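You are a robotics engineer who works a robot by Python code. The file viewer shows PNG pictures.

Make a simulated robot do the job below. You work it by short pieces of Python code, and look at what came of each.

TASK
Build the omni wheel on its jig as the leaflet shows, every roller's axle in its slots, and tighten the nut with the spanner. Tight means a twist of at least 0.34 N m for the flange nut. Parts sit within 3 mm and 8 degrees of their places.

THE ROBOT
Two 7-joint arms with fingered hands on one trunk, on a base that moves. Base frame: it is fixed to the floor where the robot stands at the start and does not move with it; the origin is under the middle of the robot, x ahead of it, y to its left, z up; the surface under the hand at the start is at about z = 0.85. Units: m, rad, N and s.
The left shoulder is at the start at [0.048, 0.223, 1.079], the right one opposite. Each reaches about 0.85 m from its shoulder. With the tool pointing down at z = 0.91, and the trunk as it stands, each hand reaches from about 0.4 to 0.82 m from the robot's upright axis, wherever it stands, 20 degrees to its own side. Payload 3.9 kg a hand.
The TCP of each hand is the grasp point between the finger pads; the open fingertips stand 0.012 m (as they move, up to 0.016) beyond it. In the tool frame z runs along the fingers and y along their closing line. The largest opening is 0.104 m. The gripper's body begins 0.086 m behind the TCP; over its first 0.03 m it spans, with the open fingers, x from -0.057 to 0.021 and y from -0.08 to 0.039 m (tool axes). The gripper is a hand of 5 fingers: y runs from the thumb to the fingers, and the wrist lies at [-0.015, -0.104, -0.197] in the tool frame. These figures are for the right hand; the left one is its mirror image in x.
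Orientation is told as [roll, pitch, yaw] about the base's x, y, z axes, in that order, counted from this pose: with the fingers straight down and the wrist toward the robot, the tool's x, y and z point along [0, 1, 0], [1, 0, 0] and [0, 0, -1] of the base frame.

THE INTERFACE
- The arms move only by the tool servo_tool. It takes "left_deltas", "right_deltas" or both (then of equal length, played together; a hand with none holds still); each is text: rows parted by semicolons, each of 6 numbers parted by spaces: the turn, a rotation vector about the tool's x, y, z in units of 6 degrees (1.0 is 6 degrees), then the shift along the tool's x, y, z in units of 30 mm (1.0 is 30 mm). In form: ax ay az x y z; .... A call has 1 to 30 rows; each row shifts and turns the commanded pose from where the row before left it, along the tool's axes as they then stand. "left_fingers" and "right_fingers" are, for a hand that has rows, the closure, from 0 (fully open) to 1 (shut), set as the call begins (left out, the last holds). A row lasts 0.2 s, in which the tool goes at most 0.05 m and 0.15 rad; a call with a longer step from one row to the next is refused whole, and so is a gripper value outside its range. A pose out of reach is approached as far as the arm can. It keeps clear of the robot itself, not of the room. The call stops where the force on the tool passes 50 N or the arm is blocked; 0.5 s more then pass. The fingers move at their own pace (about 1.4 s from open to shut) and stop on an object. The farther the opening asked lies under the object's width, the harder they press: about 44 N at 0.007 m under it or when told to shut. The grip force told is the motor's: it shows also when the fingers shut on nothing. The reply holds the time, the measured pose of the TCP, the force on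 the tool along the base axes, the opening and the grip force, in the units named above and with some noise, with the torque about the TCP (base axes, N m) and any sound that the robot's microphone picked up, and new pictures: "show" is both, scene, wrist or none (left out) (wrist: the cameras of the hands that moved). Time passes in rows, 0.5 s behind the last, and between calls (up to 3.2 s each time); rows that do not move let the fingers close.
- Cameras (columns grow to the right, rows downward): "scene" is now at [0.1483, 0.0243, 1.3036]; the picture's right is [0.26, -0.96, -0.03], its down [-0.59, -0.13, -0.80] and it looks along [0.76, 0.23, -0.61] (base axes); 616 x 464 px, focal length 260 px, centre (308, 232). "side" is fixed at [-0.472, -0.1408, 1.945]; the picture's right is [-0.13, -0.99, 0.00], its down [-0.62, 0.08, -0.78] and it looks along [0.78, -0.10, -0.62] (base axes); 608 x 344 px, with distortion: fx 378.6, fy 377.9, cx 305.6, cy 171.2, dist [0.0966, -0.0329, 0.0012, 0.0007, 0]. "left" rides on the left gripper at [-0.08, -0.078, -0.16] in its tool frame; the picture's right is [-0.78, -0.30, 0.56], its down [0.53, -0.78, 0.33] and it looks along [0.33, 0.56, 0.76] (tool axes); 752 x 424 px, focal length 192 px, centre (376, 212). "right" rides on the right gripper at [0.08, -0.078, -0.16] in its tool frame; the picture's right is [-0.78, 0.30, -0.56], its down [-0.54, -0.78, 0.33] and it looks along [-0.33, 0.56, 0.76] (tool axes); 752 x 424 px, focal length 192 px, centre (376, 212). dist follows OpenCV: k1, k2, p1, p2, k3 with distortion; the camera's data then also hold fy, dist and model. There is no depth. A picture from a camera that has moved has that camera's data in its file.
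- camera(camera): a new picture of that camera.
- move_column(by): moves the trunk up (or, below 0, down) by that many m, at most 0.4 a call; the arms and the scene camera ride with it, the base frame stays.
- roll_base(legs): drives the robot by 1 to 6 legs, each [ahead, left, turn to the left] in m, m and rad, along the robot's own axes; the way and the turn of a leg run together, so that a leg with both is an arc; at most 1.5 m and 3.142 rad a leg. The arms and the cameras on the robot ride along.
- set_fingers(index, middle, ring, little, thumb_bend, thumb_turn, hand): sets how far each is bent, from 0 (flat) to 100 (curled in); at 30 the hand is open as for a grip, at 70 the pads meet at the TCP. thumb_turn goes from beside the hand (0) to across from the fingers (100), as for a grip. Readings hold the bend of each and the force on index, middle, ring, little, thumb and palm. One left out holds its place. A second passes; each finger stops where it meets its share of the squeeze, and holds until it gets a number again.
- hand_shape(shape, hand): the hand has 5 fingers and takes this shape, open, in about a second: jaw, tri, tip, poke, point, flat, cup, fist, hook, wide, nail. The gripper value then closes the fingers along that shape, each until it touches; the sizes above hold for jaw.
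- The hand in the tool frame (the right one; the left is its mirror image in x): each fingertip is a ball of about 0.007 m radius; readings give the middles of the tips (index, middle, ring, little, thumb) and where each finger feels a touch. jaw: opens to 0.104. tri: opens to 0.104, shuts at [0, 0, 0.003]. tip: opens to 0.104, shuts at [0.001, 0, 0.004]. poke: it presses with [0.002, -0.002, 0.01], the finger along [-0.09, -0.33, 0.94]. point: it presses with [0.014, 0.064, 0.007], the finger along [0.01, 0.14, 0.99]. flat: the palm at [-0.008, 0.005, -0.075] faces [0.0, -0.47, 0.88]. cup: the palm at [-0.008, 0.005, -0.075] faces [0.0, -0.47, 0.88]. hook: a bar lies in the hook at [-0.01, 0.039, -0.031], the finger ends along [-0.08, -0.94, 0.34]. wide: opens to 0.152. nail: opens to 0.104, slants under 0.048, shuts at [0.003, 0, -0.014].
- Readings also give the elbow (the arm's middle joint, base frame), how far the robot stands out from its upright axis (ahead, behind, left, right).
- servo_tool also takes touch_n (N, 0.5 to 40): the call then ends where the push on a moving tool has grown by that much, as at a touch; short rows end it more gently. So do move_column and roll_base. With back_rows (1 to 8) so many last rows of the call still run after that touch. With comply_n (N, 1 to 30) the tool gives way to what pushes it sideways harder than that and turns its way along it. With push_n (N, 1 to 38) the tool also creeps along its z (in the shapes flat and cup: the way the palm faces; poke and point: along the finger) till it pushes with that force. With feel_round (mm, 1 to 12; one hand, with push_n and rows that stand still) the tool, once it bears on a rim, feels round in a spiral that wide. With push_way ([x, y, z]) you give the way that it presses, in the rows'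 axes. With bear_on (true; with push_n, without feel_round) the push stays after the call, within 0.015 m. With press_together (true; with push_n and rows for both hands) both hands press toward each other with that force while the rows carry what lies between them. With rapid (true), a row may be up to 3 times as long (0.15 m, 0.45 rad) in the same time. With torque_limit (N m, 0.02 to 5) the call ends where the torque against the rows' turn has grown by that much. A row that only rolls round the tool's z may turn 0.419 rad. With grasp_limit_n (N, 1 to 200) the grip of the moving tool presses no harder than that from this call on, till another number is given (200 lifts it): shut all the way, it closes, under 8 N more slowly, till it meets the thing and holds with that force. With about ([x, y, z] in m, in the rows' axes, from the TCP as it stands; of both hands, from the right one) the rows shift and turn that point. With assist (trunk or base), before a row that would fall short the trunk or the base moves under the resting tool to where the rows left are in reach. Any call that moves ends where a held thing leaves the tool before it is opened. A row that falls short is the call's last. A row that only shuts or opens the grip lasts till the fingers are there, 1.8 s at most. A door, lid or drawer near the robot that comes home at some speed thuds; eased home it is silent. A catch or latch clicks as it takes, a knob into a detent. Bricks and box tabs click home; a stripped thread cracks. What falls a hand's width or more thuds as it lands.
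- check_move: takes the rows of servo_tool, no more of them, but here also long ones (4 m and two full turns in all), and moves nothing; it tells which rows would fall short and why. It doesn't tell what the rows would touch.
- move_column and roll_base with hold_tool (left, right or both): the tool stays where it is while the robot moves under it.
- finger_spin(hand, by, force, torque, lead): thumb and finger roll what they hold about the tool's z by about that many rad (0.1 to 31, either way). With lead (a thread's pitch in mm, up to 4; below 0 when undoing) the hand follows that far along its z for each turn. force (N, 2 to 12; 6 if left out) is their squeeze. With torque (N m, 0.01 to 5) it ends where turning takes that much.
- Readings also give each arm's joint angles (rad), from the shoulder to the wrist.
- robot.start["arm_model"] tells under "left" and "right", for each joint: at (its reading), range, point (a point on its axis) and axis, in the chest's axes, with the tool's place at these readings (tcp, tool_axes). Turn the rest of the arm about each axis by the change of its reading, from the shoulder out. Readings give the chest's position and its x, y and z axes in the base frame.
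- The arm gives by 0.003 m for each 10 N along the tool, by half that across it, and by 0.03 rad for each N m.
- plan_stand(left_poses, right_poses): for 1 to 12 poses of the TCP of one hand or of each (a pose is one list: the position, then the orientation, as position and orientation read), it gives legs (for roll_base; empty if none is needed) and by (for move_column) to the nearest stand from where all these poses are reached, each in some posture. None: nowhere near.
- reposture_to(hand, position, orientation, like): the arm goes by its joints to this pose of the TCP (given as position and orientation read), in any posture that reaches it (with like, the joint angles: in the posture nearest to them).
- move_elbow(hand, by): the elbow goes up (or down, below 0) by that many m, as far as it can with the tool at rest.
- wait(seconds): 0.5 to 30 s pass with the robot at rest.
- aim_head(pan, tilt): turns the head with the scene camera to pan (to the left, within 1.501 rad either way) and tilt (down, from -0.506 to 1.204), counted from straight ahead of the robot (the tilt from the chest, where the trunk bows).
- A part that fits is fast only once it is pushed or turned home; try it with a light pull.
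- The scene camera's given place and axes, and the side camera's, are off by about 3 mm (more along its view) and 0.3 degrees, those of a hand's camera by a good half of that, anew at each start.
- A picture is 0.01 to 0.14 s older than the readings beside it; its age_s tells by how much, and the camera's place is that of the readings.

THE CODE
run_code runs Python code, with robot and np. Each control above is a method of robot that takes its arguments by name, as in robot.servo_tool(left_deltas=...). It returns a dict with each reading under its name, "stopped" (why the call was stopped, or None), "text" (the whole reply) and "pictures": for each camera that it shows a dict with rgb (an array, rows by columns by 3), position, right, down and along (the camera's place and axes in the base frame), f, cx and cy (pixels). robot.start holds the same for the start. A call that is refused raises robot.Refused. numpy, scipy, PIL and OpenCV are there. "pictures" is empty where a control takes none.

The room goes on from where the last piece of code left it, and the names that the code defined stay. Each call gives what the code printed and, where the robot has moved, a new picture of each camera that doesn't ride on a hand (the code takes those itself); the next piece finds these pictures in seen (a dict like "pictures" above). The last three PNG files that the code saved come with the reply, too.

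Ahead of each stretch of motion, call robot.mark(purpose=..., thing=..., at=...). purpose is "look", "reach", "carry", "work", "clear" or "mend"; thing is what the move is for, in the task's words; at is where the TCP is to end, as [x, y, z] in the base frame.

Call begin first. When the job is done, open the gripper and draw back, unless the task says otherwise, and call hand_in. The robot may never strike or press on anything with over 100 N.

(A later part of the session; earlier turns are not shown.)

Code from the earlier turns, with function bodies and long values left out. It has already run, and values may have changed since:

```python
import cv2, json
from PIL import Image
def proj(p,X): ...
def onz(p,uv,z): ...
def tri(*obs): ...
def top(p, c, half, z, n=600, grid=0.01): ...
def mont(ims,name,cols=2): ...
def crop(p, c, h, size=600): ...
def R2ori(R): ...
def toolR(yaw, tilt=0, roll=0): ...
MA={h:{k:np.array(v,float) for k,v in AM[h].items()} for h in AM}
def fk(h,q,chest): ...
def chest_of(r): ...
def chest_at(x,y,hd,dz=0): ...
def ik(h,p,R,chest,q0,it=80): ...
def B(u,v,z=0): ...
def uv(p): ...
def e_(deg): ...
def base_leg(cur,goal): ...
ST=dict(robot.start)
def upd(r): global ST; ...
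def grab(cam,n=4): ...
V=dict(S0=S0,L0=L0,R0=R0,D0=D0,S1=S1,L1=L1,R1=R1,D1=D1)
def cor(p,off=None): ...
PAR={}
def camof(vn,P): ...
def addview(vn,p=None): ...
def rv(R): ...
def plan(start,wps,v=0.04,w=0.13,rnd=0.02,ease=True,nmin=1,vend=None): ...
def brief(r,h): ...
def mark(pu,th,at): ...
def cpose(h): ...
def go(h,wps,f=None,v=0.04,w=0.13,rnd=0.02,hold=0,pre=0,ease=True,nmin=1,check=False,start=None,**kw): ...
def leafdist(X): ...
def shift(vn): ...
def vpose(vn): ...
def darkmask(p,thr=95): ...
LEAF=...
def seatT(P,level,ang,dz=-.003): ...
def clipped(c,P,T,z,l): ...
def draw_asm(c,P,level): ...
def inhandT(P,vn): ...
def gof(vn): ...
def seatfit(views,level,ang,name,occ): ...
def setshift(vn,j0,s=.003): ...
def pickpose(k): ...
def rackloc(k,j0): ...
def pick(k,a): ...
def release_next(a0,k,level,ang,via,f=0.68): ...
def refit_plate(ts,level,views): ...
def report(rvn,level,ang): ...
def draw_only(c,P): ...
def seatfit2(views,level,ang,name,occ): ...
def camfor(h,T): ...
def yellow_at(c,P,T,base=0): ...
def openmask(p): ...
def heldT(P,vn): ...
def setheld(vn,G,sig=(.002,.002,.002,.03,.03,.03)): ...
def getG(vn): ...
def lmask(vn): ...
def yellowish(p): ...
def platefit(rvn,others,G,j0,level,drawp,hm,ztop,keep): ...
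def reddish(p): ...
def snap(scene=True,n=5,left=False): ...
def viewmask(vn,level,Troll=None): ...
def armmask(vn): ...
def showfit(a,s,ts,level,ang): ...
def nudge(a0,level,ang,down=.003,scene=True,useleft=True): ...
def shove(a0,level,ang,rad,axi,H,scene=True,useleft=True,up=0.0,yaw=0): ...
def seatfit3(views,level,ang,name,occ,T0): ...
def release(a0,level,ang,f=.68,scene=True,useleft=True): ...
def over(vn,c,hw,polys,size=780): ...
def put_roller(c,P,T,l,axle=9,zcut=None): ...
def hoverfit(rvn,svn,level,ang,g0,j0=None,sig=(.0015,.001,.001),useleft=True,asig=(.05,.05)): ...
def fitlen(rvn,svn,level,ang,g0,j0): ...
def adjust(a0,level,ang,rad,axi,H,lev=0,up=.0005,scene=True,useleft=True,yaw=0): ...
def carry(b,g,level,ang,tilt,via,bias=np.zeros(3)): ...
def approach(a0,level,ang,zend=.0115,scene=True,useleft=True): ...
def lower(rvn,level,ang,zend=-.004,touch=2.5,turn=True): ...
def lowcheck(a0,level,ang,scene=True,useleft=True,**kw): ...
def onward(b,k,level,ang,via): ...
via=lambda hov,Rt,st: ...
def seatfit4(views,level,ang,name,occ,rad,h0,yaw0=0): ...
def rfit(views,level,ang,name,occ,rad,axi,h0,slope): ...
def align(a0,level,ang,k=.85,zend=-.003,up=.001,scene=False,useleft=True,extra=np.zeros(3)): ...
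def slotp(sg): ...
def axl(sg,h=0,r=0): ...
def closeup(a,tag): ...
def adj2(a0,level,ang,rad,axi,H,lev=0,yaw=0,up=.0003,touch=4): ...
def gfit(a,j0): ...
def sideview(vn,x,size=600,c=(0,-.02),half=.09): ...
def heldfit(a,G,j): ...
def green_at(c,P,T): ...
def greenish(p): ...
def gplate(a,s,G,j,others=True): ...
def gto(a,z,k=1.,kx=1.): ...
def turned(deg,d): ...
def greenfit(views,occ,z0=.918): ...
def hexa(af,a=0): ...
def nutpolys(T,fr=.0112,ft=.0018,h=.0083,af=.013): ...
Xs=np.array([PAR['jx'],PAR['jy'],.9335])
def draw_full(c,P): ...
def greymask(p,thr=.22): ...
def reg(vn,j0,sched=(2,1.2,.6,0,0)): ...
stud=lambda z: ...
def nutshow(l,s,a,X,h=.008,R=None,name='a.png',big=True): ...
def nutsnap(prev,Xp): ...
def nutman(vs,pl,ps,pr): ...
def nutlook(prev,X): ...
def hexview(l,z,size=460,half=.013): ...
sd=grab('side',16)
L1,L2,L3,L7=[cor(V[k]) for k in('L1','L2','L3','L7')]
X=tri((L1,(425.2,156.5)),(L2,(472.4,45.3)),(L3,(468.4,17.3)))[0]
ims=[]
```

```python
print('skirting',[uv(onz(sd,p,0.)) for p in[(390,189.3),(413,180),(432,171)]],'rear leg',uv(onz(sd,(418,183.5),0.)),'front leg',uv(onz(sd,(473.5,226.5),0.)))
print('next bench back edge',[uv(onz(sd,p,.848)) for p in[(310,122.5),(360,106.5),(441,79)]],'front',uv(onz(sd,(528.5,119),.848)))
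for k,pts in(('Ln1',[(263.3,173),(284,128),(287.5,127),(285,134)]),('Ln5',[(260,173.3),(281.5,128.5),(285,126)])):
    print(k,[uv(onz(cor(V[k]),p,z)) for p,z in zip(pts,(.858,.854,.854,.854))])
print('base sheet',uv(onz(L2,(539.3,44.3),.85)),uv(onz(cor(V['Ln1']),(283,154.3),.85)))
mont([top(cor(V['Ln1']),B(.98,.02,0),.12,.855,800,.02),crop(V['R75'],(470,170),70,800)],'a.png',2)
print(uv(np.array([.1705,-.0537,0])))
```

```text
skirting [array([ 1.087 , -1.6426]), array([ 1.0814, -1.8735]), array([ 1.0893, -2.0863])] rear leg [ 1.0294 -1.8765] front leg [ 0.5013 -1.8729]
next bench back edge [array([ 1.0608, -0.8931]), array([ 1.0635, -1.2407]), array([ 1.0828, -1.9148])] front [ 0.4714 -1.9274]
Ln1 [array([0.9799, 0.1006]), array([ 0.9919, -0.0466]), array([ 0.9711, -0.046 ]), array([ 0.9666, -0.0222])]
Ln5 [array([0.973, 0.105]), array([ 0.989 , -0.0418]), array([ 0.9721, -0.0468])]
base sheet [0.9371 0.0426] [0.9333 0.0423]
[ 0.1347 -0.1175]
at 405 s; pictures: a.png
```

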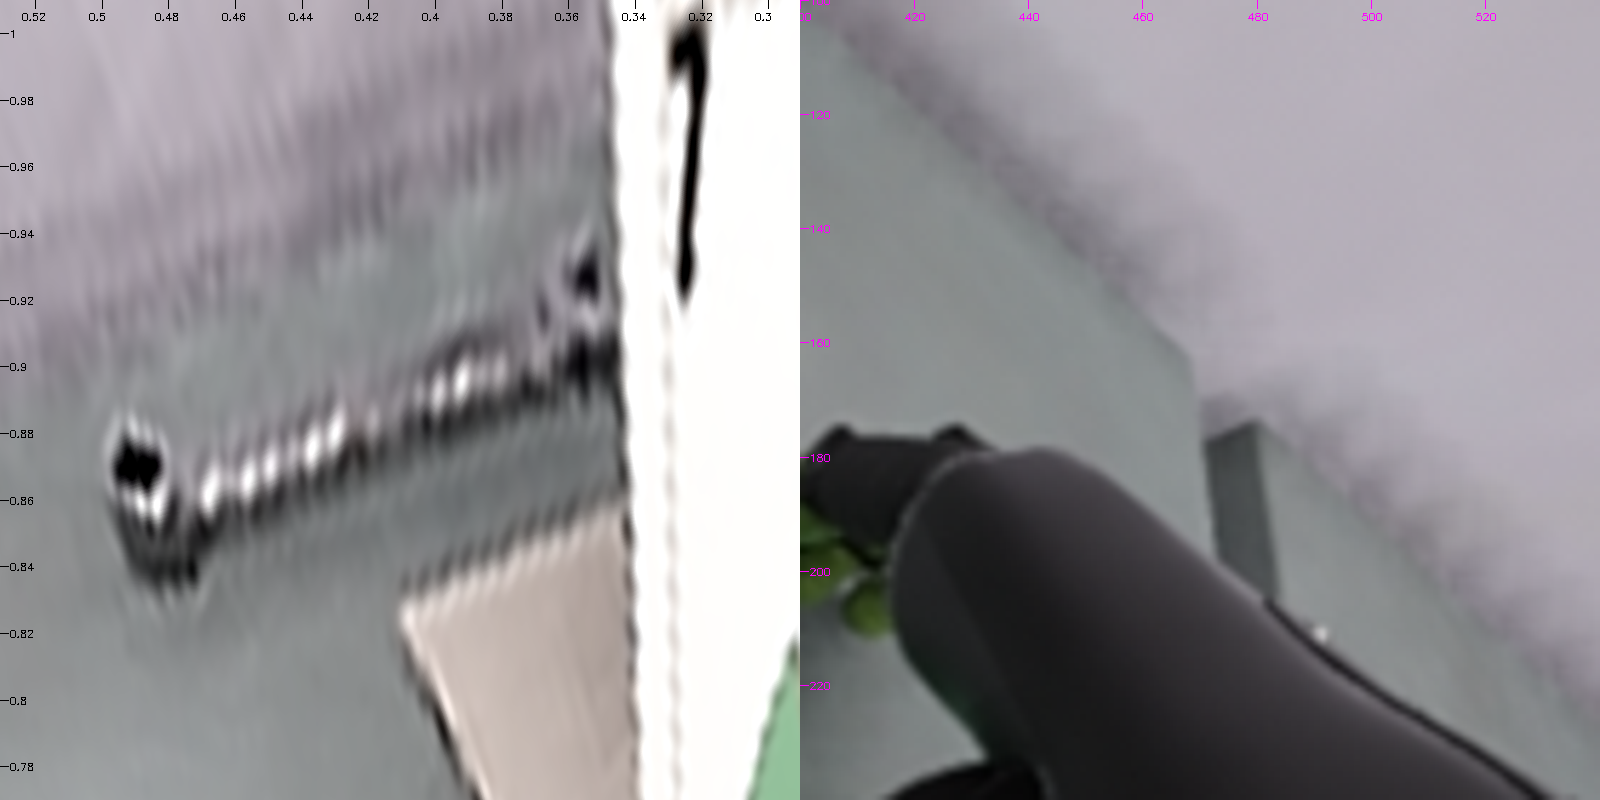

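```python
def segpts(a,b,n): return [np.array(a)+(np.array(b)-np.array(a))*t for t in np.linspace(0,1,n)]
HS=[(p,.052) for p in [np.array([.015,-.104,-.197])]]+[(p,.038) for p in segpts((.015,-.09,-.175),(.015,-.055,-.125),3)]+[(p,.025) for p in segpts((0,-.04,-.11),(0,.015,-.075),3)+segpts((.035,-.04,-.11),(.035,.015,-.075),3)]+[(p,.024) for p in [np.array([-.085,-.083,-.168])]]+[(p,.012) for p in segpts((-.02,-.08,-.16),(-.08,-.08,-.17),3)]+[(np.array([0,-.04,-.07]),.022),(np.array([0,-.04,-.025]),.011),(np.array([-.003,.046,-.042]),.011),(np.array([.012,.035,-.038]),.011)]
def clear(p,R,q=None,ch=None):
    X=np.array([p+R@c for c,r in HS]); rr=np.array([r for c,r in HS])
    dl=leafdist(X)-rr; dw=1.065-(X@e_(23.6))-rr; out=[dl.min(),dw.min()]
    if q is not None:
        pts=fk('left',q,ch)[2]; F=np.array(segpts(pts[3],pts[5],10)); out.append((leafdist(F)-.042).min())
    return out,int(dl.argmin())
qL=np.array(ST['left_joint angles']); pts=fk('left',qL,chest_of(ST))[2]; print(np.linalg.norm(np.diff(pts,axis=0),axis=1).round(3))
PIN=np.array([-.003,-.001,-.007])
for v0 in(.025,.035):
  for yaw,tilt,roll in[(0,0,0),(0,0,-15),(-10,0,-15),(-10,-5,-15),(-6,0,-20),(0,0,-22),(-15,0,-10),(-20,0,0),(-8,-4,-18)]:
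    R=toolR(23.6+yaw,tilt,roll); p=B(.988,v0,.848)-R@PIN; c,i=clear(p,R); print(v0,yaw,tilt,roll,np.round(c,3),i)
R=toolR(23.6-8,-3,-18); p=B(.988,.03,.848)-R@PIN
print(robot.plan_stand(left_poses=[list(p)+list(R2ori(R))])['text'][:300])
for bu,bv,hd in[(.135,-.117,24),(.19,-.03,-5),(.19,-.03,5),(.17,-.03,-10),(.15,-.05,-15),(.20,-.05,0),(.18,-.08,-10),(.135,-.05,-20)]:
    b_=B(bu,bv,0); ch=chest_at(b_[0],b_[1],np.radians(hd))
    q,e,mg=ik('left',p,R,ch,qL,60); out=[round(e,4),round(mg,2),q.round(2),np.round(clear(p,R,q,ch)[0],3),'elbow',uv(fk('left',q,ch)[2][3]),fk('left',q,ch)[2][3][2].round(2)]
    ms=[]; q2=qL
    for yw in(-30,-50,-75,-100,-125,-150):
        R2=toolR(yw,0,-9); p2=Xs+.07*e_(yw-90)+[0,0,-.01]; q2,e2,m2=ik('left',p2,R2,ch,q2,40); ms.append(round(m2 if e2<.002 else -e2,2))
    print((bu,bv,hd),*out,ms)
```

```text
[0.07  0.098 0.23  0.099 0.206 0.055]
0.025 0 0 0 [-0.02   0.019] 0
0.025 0 0 -15 [0.011 0.019] 0
0.025 -10 0 -15 [0.027 0.018] 10
0.025 -10 -5 -15 [0.035 0.015] 0
0.025 -6 0 -20 [0.029 0.018] 10
0.025 0 0 -22 [0.03  0.019] 10
0.025 -15 0 -10 [0.024 0.019] 10
0.025 -20 0 0 [0.004 0.022] 0
0.025 -8 -4 -18 [0.037 0.016] 10
0.035 0 0 0 [-0.018  0.019] 0
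0.035 0 0 -15 [0.019 0.019] 0
0.035 -10 0 -15 [0.027 0.018] 10
0.035 -10 -5 -15 [0.038 0.015] 10
0.035 -6 0 -20 [0.029 0.018] 10
0.035 0 0 -22 [0.031 0.019] 10
0.035 -15 0 -10 [0.024 0.019] 10
0.035 -20 0 0 [0.011 0.022] 0
0.035 -8 -4 -18 [0.037 0.016] 10
legs: [[0.225, 0.0, 0.0]]
by: 0.0
(0.135, -0.117, 24) 0.1189 0.0 [ 1.56  0.01 -1.3   0.03  1.73 -0.92 -0.18] [0.035 0.016 0.025] elbow [0.5041 0.0906] 1.04 [np.float64(0.75), np.float64(0.83), np.float64(0.59), np.float64(0.34), np.float64(0.09), np.float64(-0.03)]
(0.19, -0.03, -5) 0.0 0.96 [ 1.45  0.92 -1.26  1.    1.39 -0.91  0.53] [0.035 0.016 0.052] elbow [0.6378 0.2607] 1.03 [np.float64(0.29), np.float64(0.33), np.float64(0.45), np.float64(0.6), np.float64(0.35), np.float64(0.16)]
(0.19, -0.03, 5) 0.0 0.66 [ 1.5   0.57 -1.23  0.7   1.38 -0.94  0.37] [0.035 0.016 0.051] elbow [0.6219 0.2259] 1.03 [np.float64(0.44), np.float64(0.48), np.float64(0.6), np.float64(0.55), np.float64(0.32), np.float64(0.12)]
(0.17, -0.03, -10) 0.0 0.92 [ 1.43  1.01 -1.25  0.96  1.44 -0.9   0.47] [0.035 0.016 0.052] elbow [0.632  0.2492] 1.03 [np.float64(0.28), np.float64(0.32), np.float64(0.44), np.float64(0.6), np.float64(0.33), np.float64(0.14)]
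(0.15, -0.05, -15) 0.0 0.87 [ 1.41  1.13 -1.24  0.9   1.54 -0.89  0.36] [0.035 0.016 0.051] elbow [0.6217 0.2248] 1.04 [np.float64(0.23), np.float64(0.28), np.float64(0.42), np.float64(0.59), np.float64(0.3), np.float64(0.11)]
(0.2, -0.05, 0) 0.0 0.92 [ 1.46  0.83 -1.25  0.96  1.39 -0.93  0.48] [0.035 0.016 0.052] elbow [0.6326 0.2506] 1.03 [np.float64(0.29), np.float64(0.33), np.float64(0.45), np.float64(0.58), np.float64(0.34), np.float64(0.16)]
(0.18, -0.08, -10) 0.0 0.99 [ 1.4   1.13 -1.25  1.02  1.51 -0.89  0.41] [0.035 0.016 0.052] elbow [0.6258 0.235 ] 1.04 [np.float64(0.15), np.float64(0.21), np.float64(0.34), np.float64(0.51), np.float64(0.32), np.float64(0.13)]
(0.135, -0.05, -20) 0.0 0.83 [ 1.38  1.23 -1.24  0.87  1.61 -0.87  0.3 ] [0.035 0.016 0.049] elbow [0.6177 0.2127] 1.04 [np.float64(0.21), np.float64(0.27), np.float64(0.41), np.float64(0.59), np.float64(0.29), np.float64(0.08)]
at 405 s; pictures: scene, side
```

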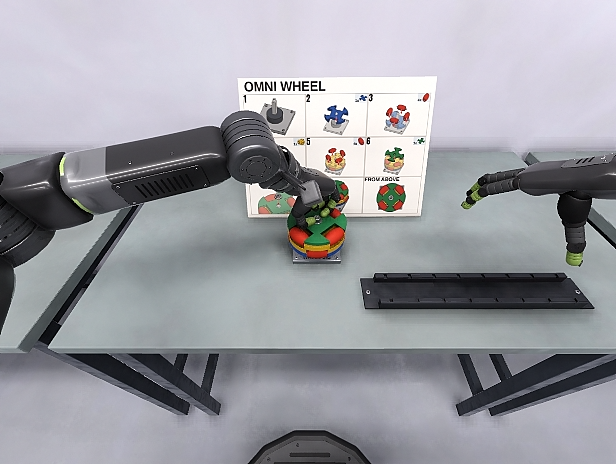

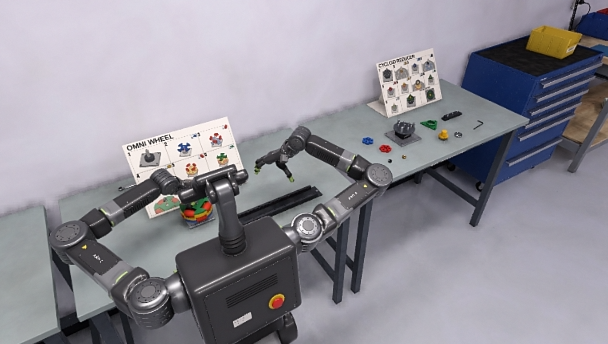

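```python
st=cpose('left'); w1=B(.69,.10,.965)
wp=[(st[0]+[0,0,.04],st[1]),(w1,toolR(-5,0,-6))]
for p_,R_ in plan(st,wp,.036,.13,.03): print(np.round(clear(p_,R_)[0][0],3),end=' ')
c=go('left',wp,start=st,v=.036,w=.13,rnd=.03,pre=1,check=True)
if 'every row is in reach' in c['text']:
    mark('clear','flange nut',w1)
    go('left',wp,f=.75,start=st,v=.036,w=.13,rnd=.03,pre=1)
    mark('reach','spanner',B(.988,.03,.85))
    cur=ST['robot x, y, heading']; b_=B(.18,-.035,0); leg=base_leg(cur,(b_[0],b_[1],0.)); print(leg)
    r=upd(robot.roll_base(legs=[leg],hold_tool='both')); brief(r,'left'); brief(r,'right'); print(ST['robot x, y, heading'],ST['left_joint angles'],ST['right_joint angles'],ST['chest position'])
    addview('Ls0',grab('left',10)); addview('Ss0',grab('scene',10)); addview('Rs0',grab('right',10))
    mont([crop(cor(V['Ls0']),B(.985,.03,.855),70,620),crop(V['Ss0'],B(.985,.05,.855),40,620),crop(cor(V['Rs0']),Xs,40,620)],'a.png',3)
```

```text
0.103 0.112 0.108 0.102 0.097 0.091 0.086 0.082 0.083 0.085 11 rows: every row is in reach
left fingertips at the last pose, as now bent (base frame): [[0.61, 0.366, 0.979], [0.593, 0.383, 1.013], [0.59, 0.401, 1.019], [0.592, 0.414, 1.025], [0.578, 0.369, 0.981]]
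t 407.6 stop None | p [0.5932 0.3732 0.9653] uv [0.693  0.1045] ori [-5.8  0.3 -4.9] | F [0.2, 0.2, 0.1] T [0.01, -0.03, -0.01] w 0.0259 g 0.1 ff [0.0, 0.0, 0.1, 0.1, 0.1, 0.0]
   > left joints allow a turn about the tool's z of: [1.745, -2.967]
   cam [0.5906 0.3726 0.9662] err mm [-1.7  4.7  1.2] deg [0.   0.41 0.07] | read err [-1.4  3.7  1.3] cam-read [-2.6 -0.6  0.9] q [1.784, 0.962, -1.428, 1.688, 1.583, -1.127, 0.271]
[0.02796149215705695, 0.09054356058504844, -0.419]
t 411.6 stop None | p [0.5888 0.38   0.9631] uv [0.6917 0.1125] ori [-6.2  0.1 -4.4] | F [0.6, -0.2, 0.6] T [0.03, 0.01, 0.02] w 0.0259 g 0.1 ff [0.1, 0.0, 0.0, 0.0, 0.0, 0.0]
t 411.6 stop None | p [ 0.6849 -0.1533  0.9998] uv [ 0.5662 -0.4147] ori [ 0.5  0.3 62.6] | F [-0.3, 0.0, 0.1] T [0.02, 0.0, -0.01] w 0.135 g 0.2 ff [0.1, 0.0, 0.0, 0.0, 0.0, 0.0]
[0.1832, 0.0454, 0.021] [1.789, 1.543, -1.353, 2.225, 1.466, -1.227, 0.665] [1.988, 1.004, -1.576, 1.721, 1.983, -1.178, -0.358] [0.1913, 0.0454, 1.0825]
at 412 s; pictures: scene, side, a.png
```

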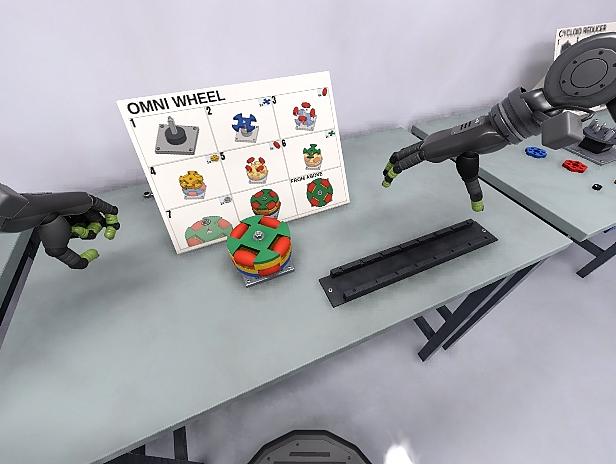

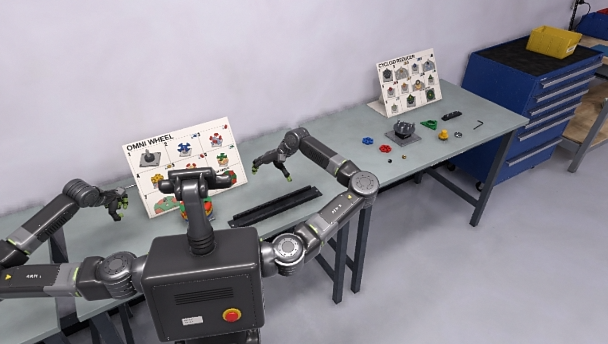

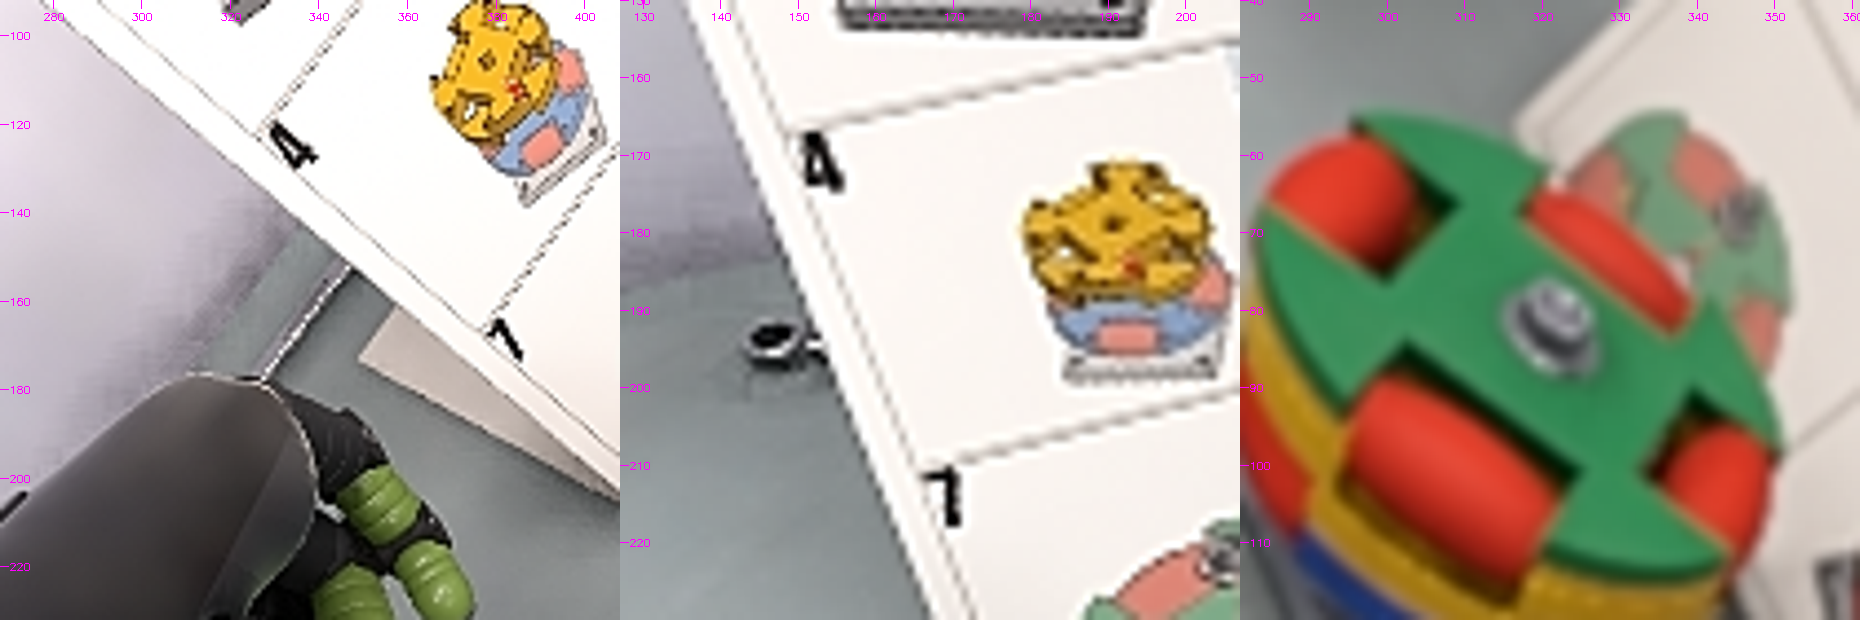

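```python
reg('Ss0',np.zeros(3),(3,2,1.2,.6,0)); reg('Rs0',shift('R94'),(3,2,1.2,.6,0))
try: reg('Ls0',np.zeros(3),(3,2,1.2,.6,0))
except Exception as e: print(e)
Rsp=toolR(23.6-4,0,-18); st=cpose('left'); pre=B(.972,.135,.888)
wp=[(B(.80,.165,.94),toolR(10,0,-14)),(B(.93,.165,.90),Rsp),(pre,Rsp)]
ch=chest_of(ST); q=np.array(ST['left_joint angles']); print()
for p_,R_ in plan(st,wp,.03,.1,.03):
    q,e,m=ik('left',p_,R_,ch,q,20); print(np.round(clear(p_,R_,q,ch)[0],3),end=' ')
pgs=B(.988,.03,.848)-Rsp@PIN
c=go('left',wp+[(pgs+[0,0,.025],Rsp),(pgs,Rsp)],start=st,v=.03,w=.1,rnd=.03,check=True)
if 'every row is in reach' in c['text']:
    mark('reach','spanner',pgs)
    go('left',wp,start=st,v=.03,w=.1,rnd=.03,hold=1)
    addview('Ls1',grab('left',12)); addview('Ss1',grab('scene',8)); print(uv(np.array(ST['left_elbow'])),ST['left_elbow'][2])
    Image.fromarray(cv2.resize(V['Ls1']['rgb'],None,fx=2,fy=2,interpolation=cv2.INTER_CUBIC)).save('a.png')
    mont([crop(cor(V['Ls1']),B(.987,.1,.858),16,700),top(cor(V['Ls1']),B(.987,.025,0),.1,.855,700,.02)],'b.png',2)
```

```text
Ss0 [ 0.5 -0.6 -0.4]; Rs0 [-2.  -1.6 -0.6]; Ls0 [ 1.5  1.3 -0.1]; 
[0.086 0.307 0.257] [0.079 0.284 0.246] [0.082 0.261 0.236] [0.093 0.235 0.228] [0.108 0.21  0.221] [0.115 0.184 0.209] [0.121 0.158 0.195] [0.107 0.131 0.184] [0.091 0.105 0.174] [0.078 0.08  0.165] [0.062 0.057 0.15 ] [0.051 0.042 0.138] [0.048 0.035 0.134] 17 rows: every row is in reach
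left fingertips at the last pose, as now bent (base frame): [[0.915, 0.433, 0.854], [0.886, 0.444, 0.883], [0.877, 0.461, 0.886], [0.872, 0.472, 0.888], [0.877, 0.42, 0.855]]
t 415.3 stop None | p [0.8394 0.512  0.8879] uv [0.9742 0.1331] ori [-17.9  -0.1  19.6] | F [-0.3, -1.1, -0.5] T [-0.02, 0.02, -0.03] w 0.0259 g 0.1 ff [0.1, 0.0, 0.0, 0.0, 0.1, 0.0]
   > left joints allow a turn about the tool's z of: [0.873, -1.396]
   cam [0.8373 0.5124 0.8898] err mm [ 0.6 -0.5  1.8] deg [ 0.   -0.06  0.07] | read err [-0.5 -2.6  2.3] cam-read [-2.1  0.4  1.9] q [1.609, 1.012, -1.421, 1.068, 1.503, -0.894, 0.475]
[0.5921 0.3304] 1.0621
at 415 s; pictures: scene, side, a.png, b.png
```

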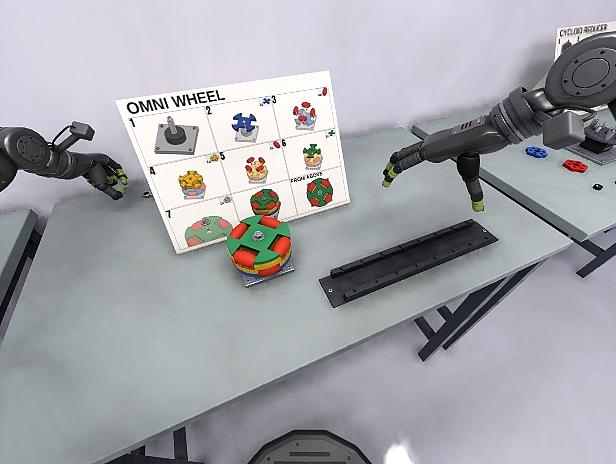

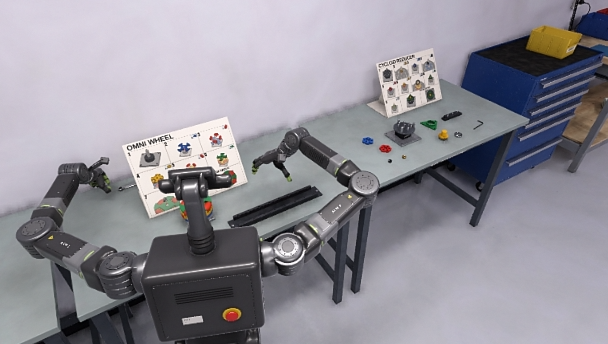

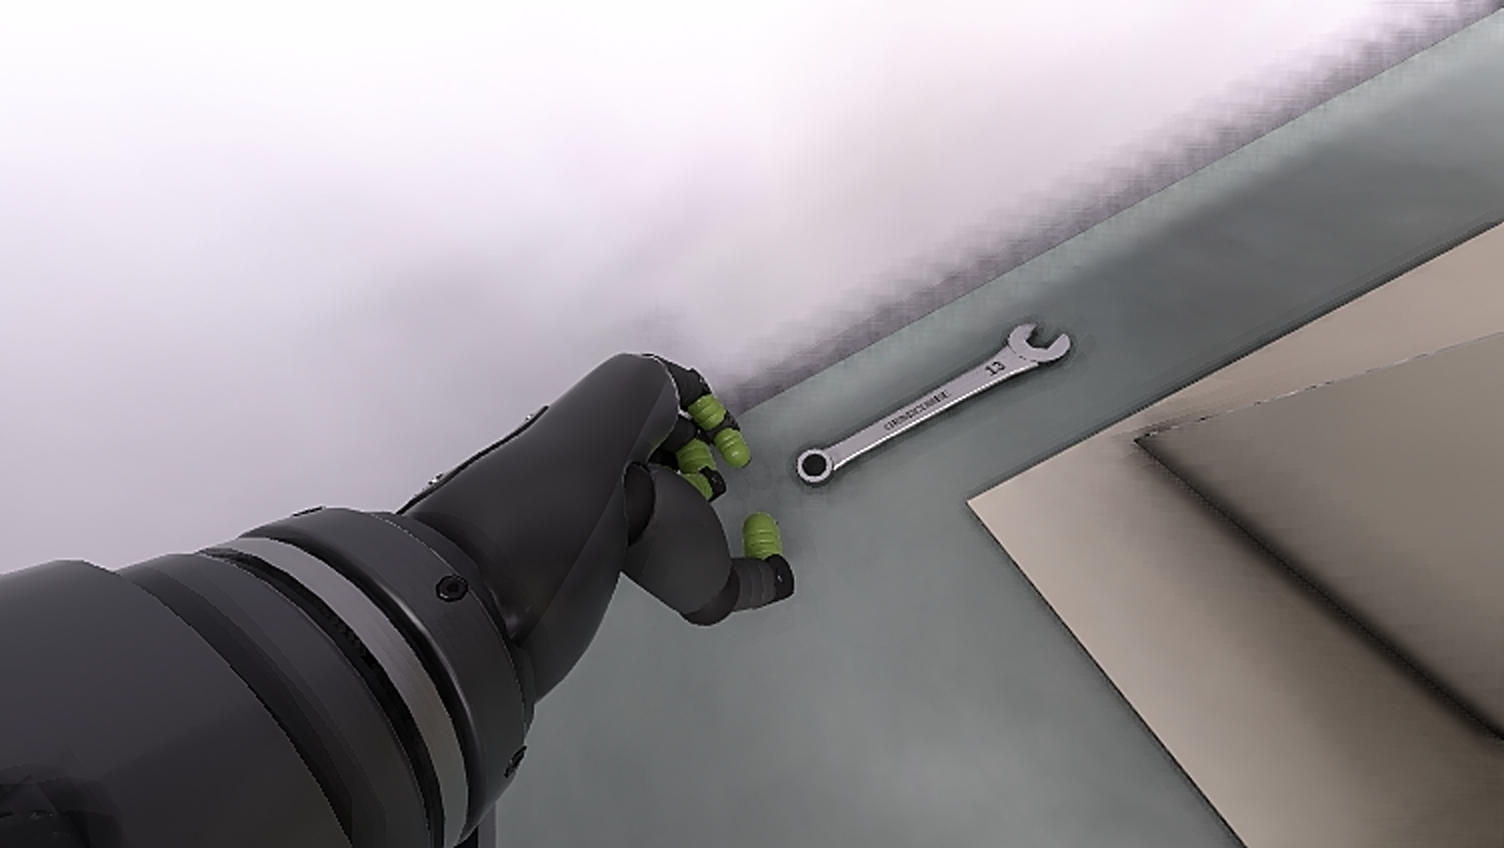

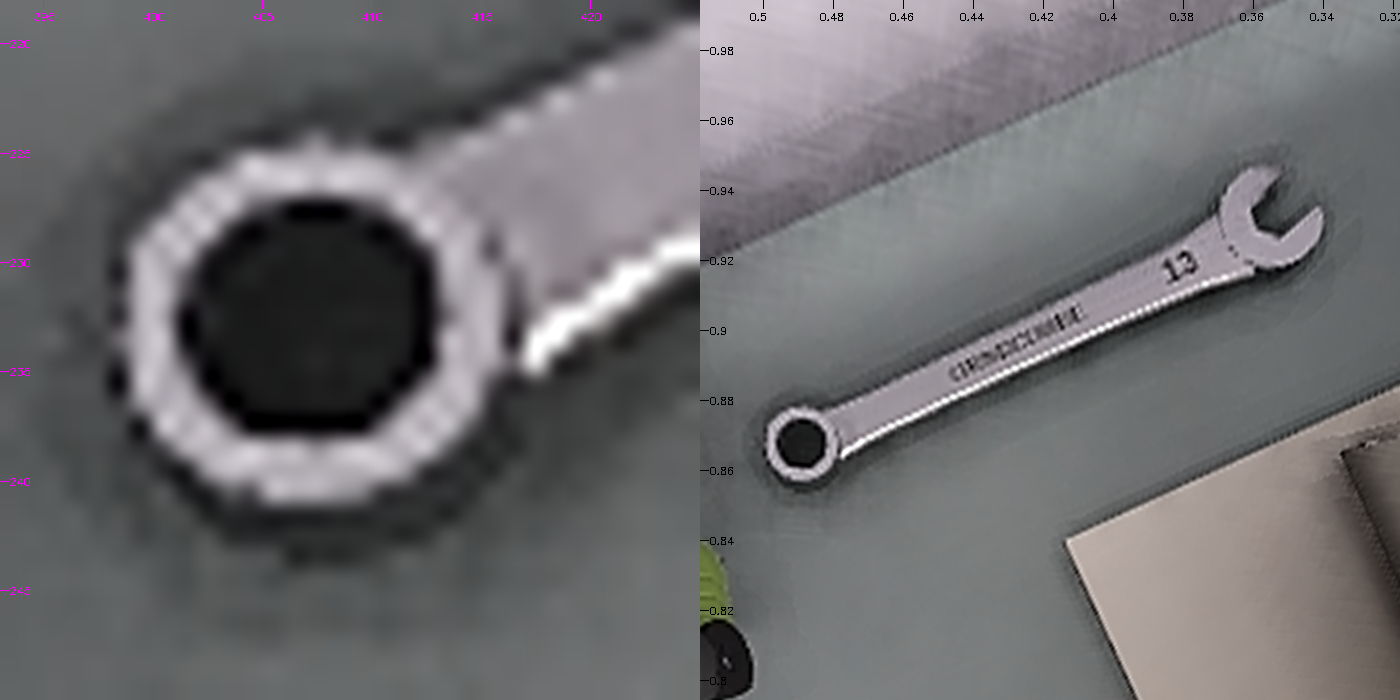

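```python
addview('Ls1',grab('left',40))
def gain(p,g):
    q=dict(p); q['rgb']=np.clip(p['rgb'].astype(float)*g,0,255).astype(np.uint8); return q
p=cor(V['Ls1'])
mont([crop(gain(p,4),(407,232),14,600),crop(gain(L2,4),(472,47),14,600),crop(gain(L3,4),(468,19),14,600),crop(p,(519,173),22,600),top(p,np.array([.932,.355,0]),.025,.855,600,.01),crop(V['Ss1'],(148,194),10,600)],'a.png',3)
print(p['position'],(p['position']-B(.987,.1,.858)))
```

```text
[0.77389069 0.46145268 1.06486865] [-0.09052442 -0.02532809  0.20686865]
at 415 s; pictures: a.png
```

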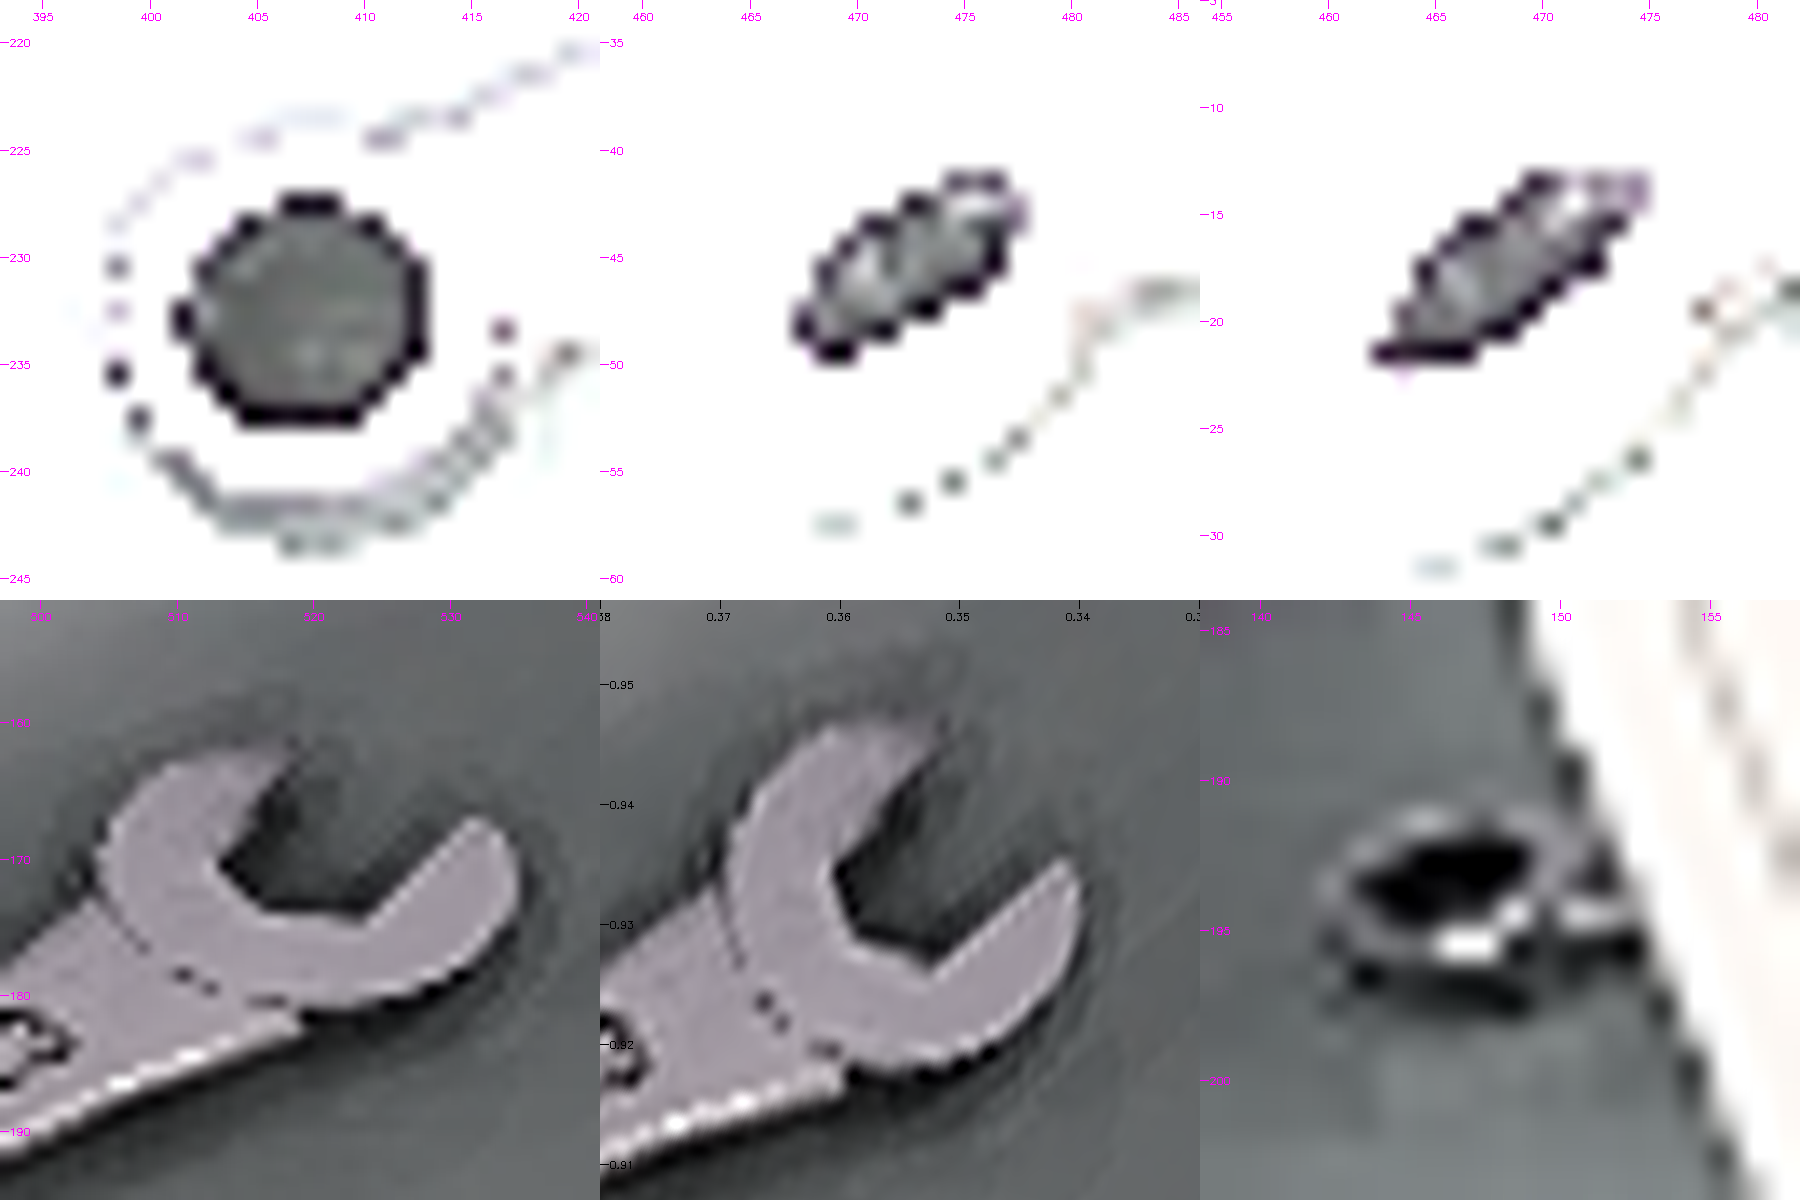

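```python
setshift('Ls1',np.array([.0012,.0005,-.0005]))
p=camof('Ls1',PAR)
Xr=onz(p,(407.2,232.4),.8585); print('ring',Xr,uv(Xr))
Xp=Xr+.078*e_(-64.5); Xp[2]=.848; print('pinch',Xp,uv(Xp))
ch=chest_of(ST); q=np.array(ST['left_joint angles'])
for yaw,tilt,roll in[(25.5,0,-18),(25.5,0,-22),(21,0,-18),(21,1,-20),(19,1,-20),(19,-3,-20)]:
    R=toolR(yaw,tilt,roll)
    o=[]
    for dz in(0,.018):
        p_=Xp-R@PIN+[0,0,dz]; q_,e,m=ik('left',p_,R,ch,q,20); o+=[np.round(clear(p_,R,q_,ch)[0],3),clear(p_,R)[1]]
    print(yaw,tilt,roll,*o)
Rsp=toolR(20,1,-20); st=vpose('Ls1'); hov=Xp-Rsp@PIN+[0,0,.019]
wp=[(hov+B(-.004,.045,.004),Rsp),(hov,Rsp)]
c=go('left',wp+[(hov-[0,0,.022],Rsp)],start=st,v=.012,check=True)
if 'every row is in reach' in c['text']:
    go('left',wp,start=st,v=.012,hold=1,touch_n=3) if False else go('left',wp,start=st,v=.015,rnd=.02,hold=1)
    addview('Ls2',grab('left',16)); addview('Ss2',grab('scene',8)); sd2=grab('side',8); print(uv(np.array(ST['left_elbow'])),ST['left_elbow'][2])
    setshift('Ls2',shift('Ls1'))
    mont([crop(cor(V['Ls2']),(430,225),90,800),top(camof('Ls2',PAR),B(.987,.0,0),.08,.855,800,.02),crop(V['Ss2'],(120,160),80,800),crop(sd2,(110,180),55,800)],'a.png',2)
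```

```text
ring [0.86723786 0.4889096  0.8585    ] [0.9904 0.1008]
pinch [0.90081772 0.41850795 0.848     ] [0.993  0.0229]
25.5 0 -18 [0.016 0.014 0.026] 0 [0.011 0.014 0.021] 0
25.5 0 -22 [0.027 0.014 0.037] 0 [0.023 0.014 0.032] 0
21 0 -18 [0.026 0.014 0.035] 0 [0.021 0.014 0.03 ] 0
21 1 -20 [0.031 0.014 0.04 ] 0 [0.023 0.014 0.036] 10
19 1 -20 [0.032 0.014 0.045] 10 [0.023 0.014 0.04 ] 10
19 -3 -20 [0.038 0.012 0.047] 0 [0.031 0.012 0.043] 10
14 rows: every row is in reach
left fingertips at the last pose, as now bent (base frame): [[0.921, 0.429, 0.85], [0.89, 0.44, 0.878], [0.881, 0.457, 0.88], [0.876, 0.468, 0.881], [0.882, 0.415, 0.85]]
t 417.6 stop None | p [0.9022 0.4192 0.8575] uv [0.9946 0.0229] ori [-19.8  -0.8  20. ] | F [0.1, 0.7, -0.6] T [0.0, -0.03, 0.0] w 0.0259 g 0.1 ff [0.0, 0.0, 0.1, 0.0, 0.0, 0.0]
   > left joints allow a turn about the tool's z of: [0.698, -1.047]
   cam [0.9016 0.4172 0.8574] err mm [-0.1 -2.1 -2. ] deg [-0.03  0.32 -0.09] | read err [-0.4  0.8 -0.5] cam-read [-0.6 -2.  -0.1] q [1.587, 0.764, -1.473, 0.937, 1.415, -0.801, 0.646]
[0.6223 0.2547] 1.0534
at 418 s; pictures: scene, side, a.png
```

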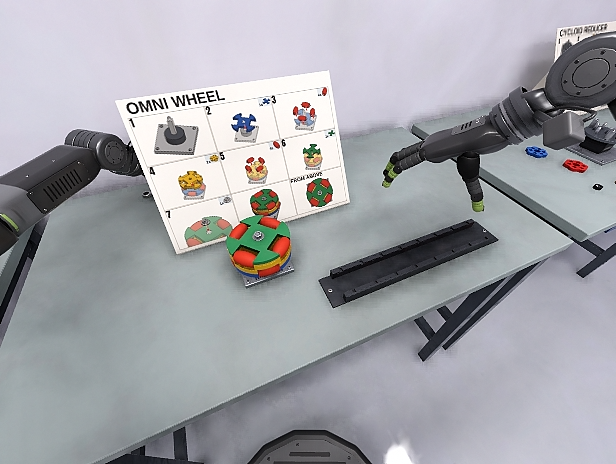

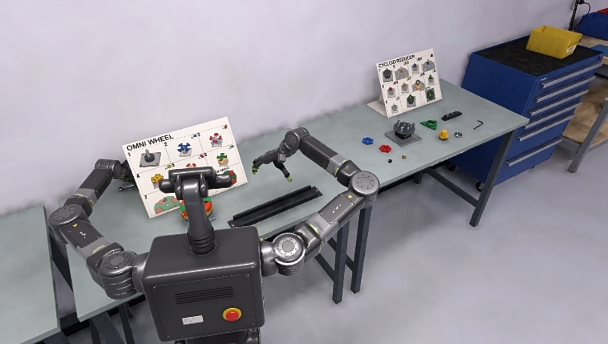

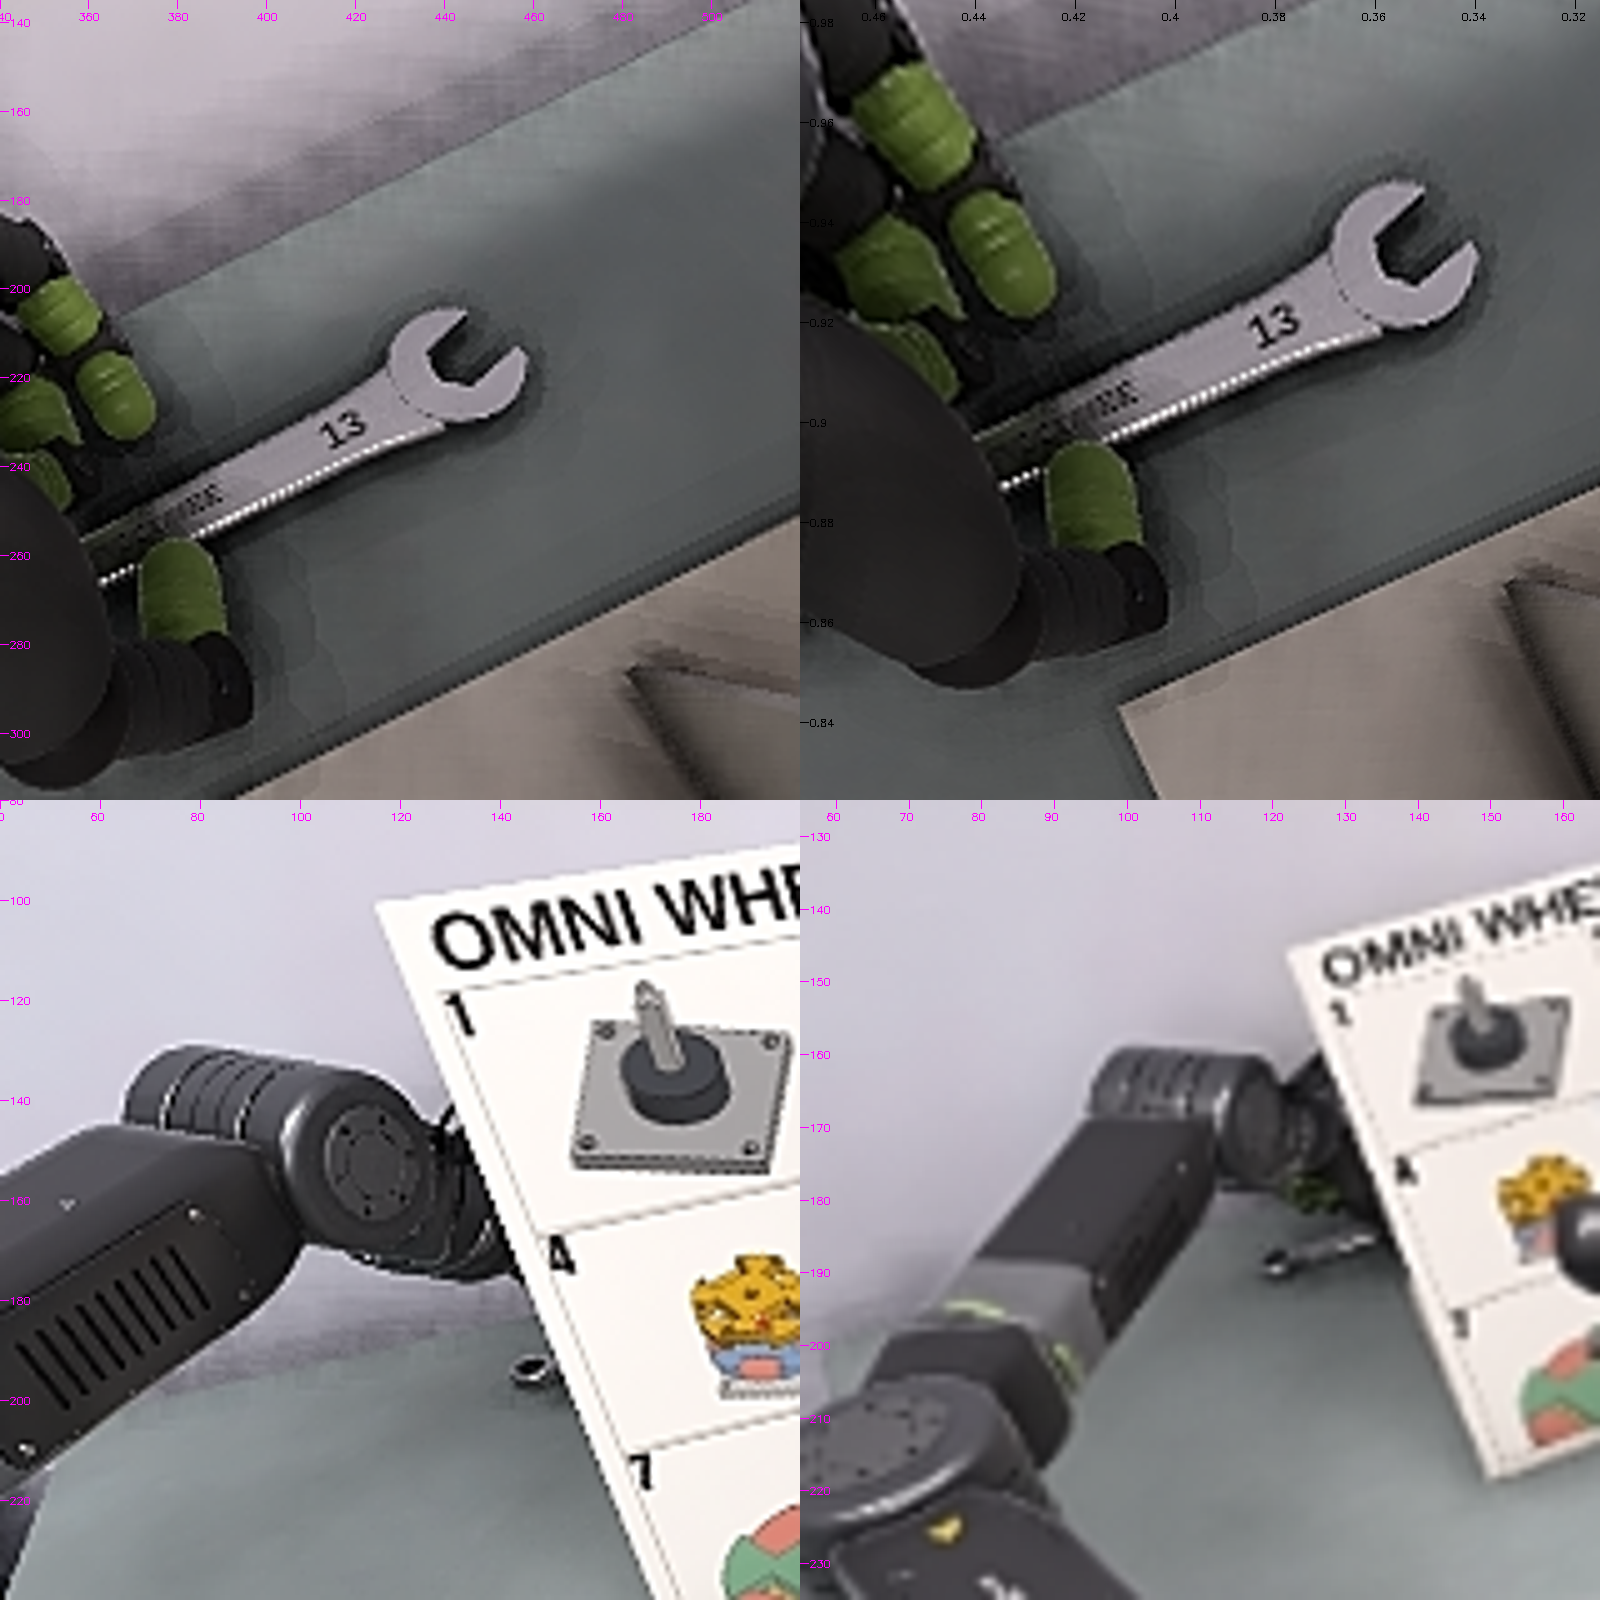

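```python
p1,p2=camof('Ls1',PAR),camof('Ls2',PAR)
mont([crop(p2,(443,217),20,800),crop(p1,(519,173),20,800),crop(p2,(385,245),28,800),top(p2,np.array([.930,.357,0]),.022,.854,800,.005)],'a.png',2)
print(p2['position'],uv(p2['position']))
```

```text
[0.83579613 0.37135187 1.03190203] [0.9146 0.0057]
at 418 s; pictures: a.png
```

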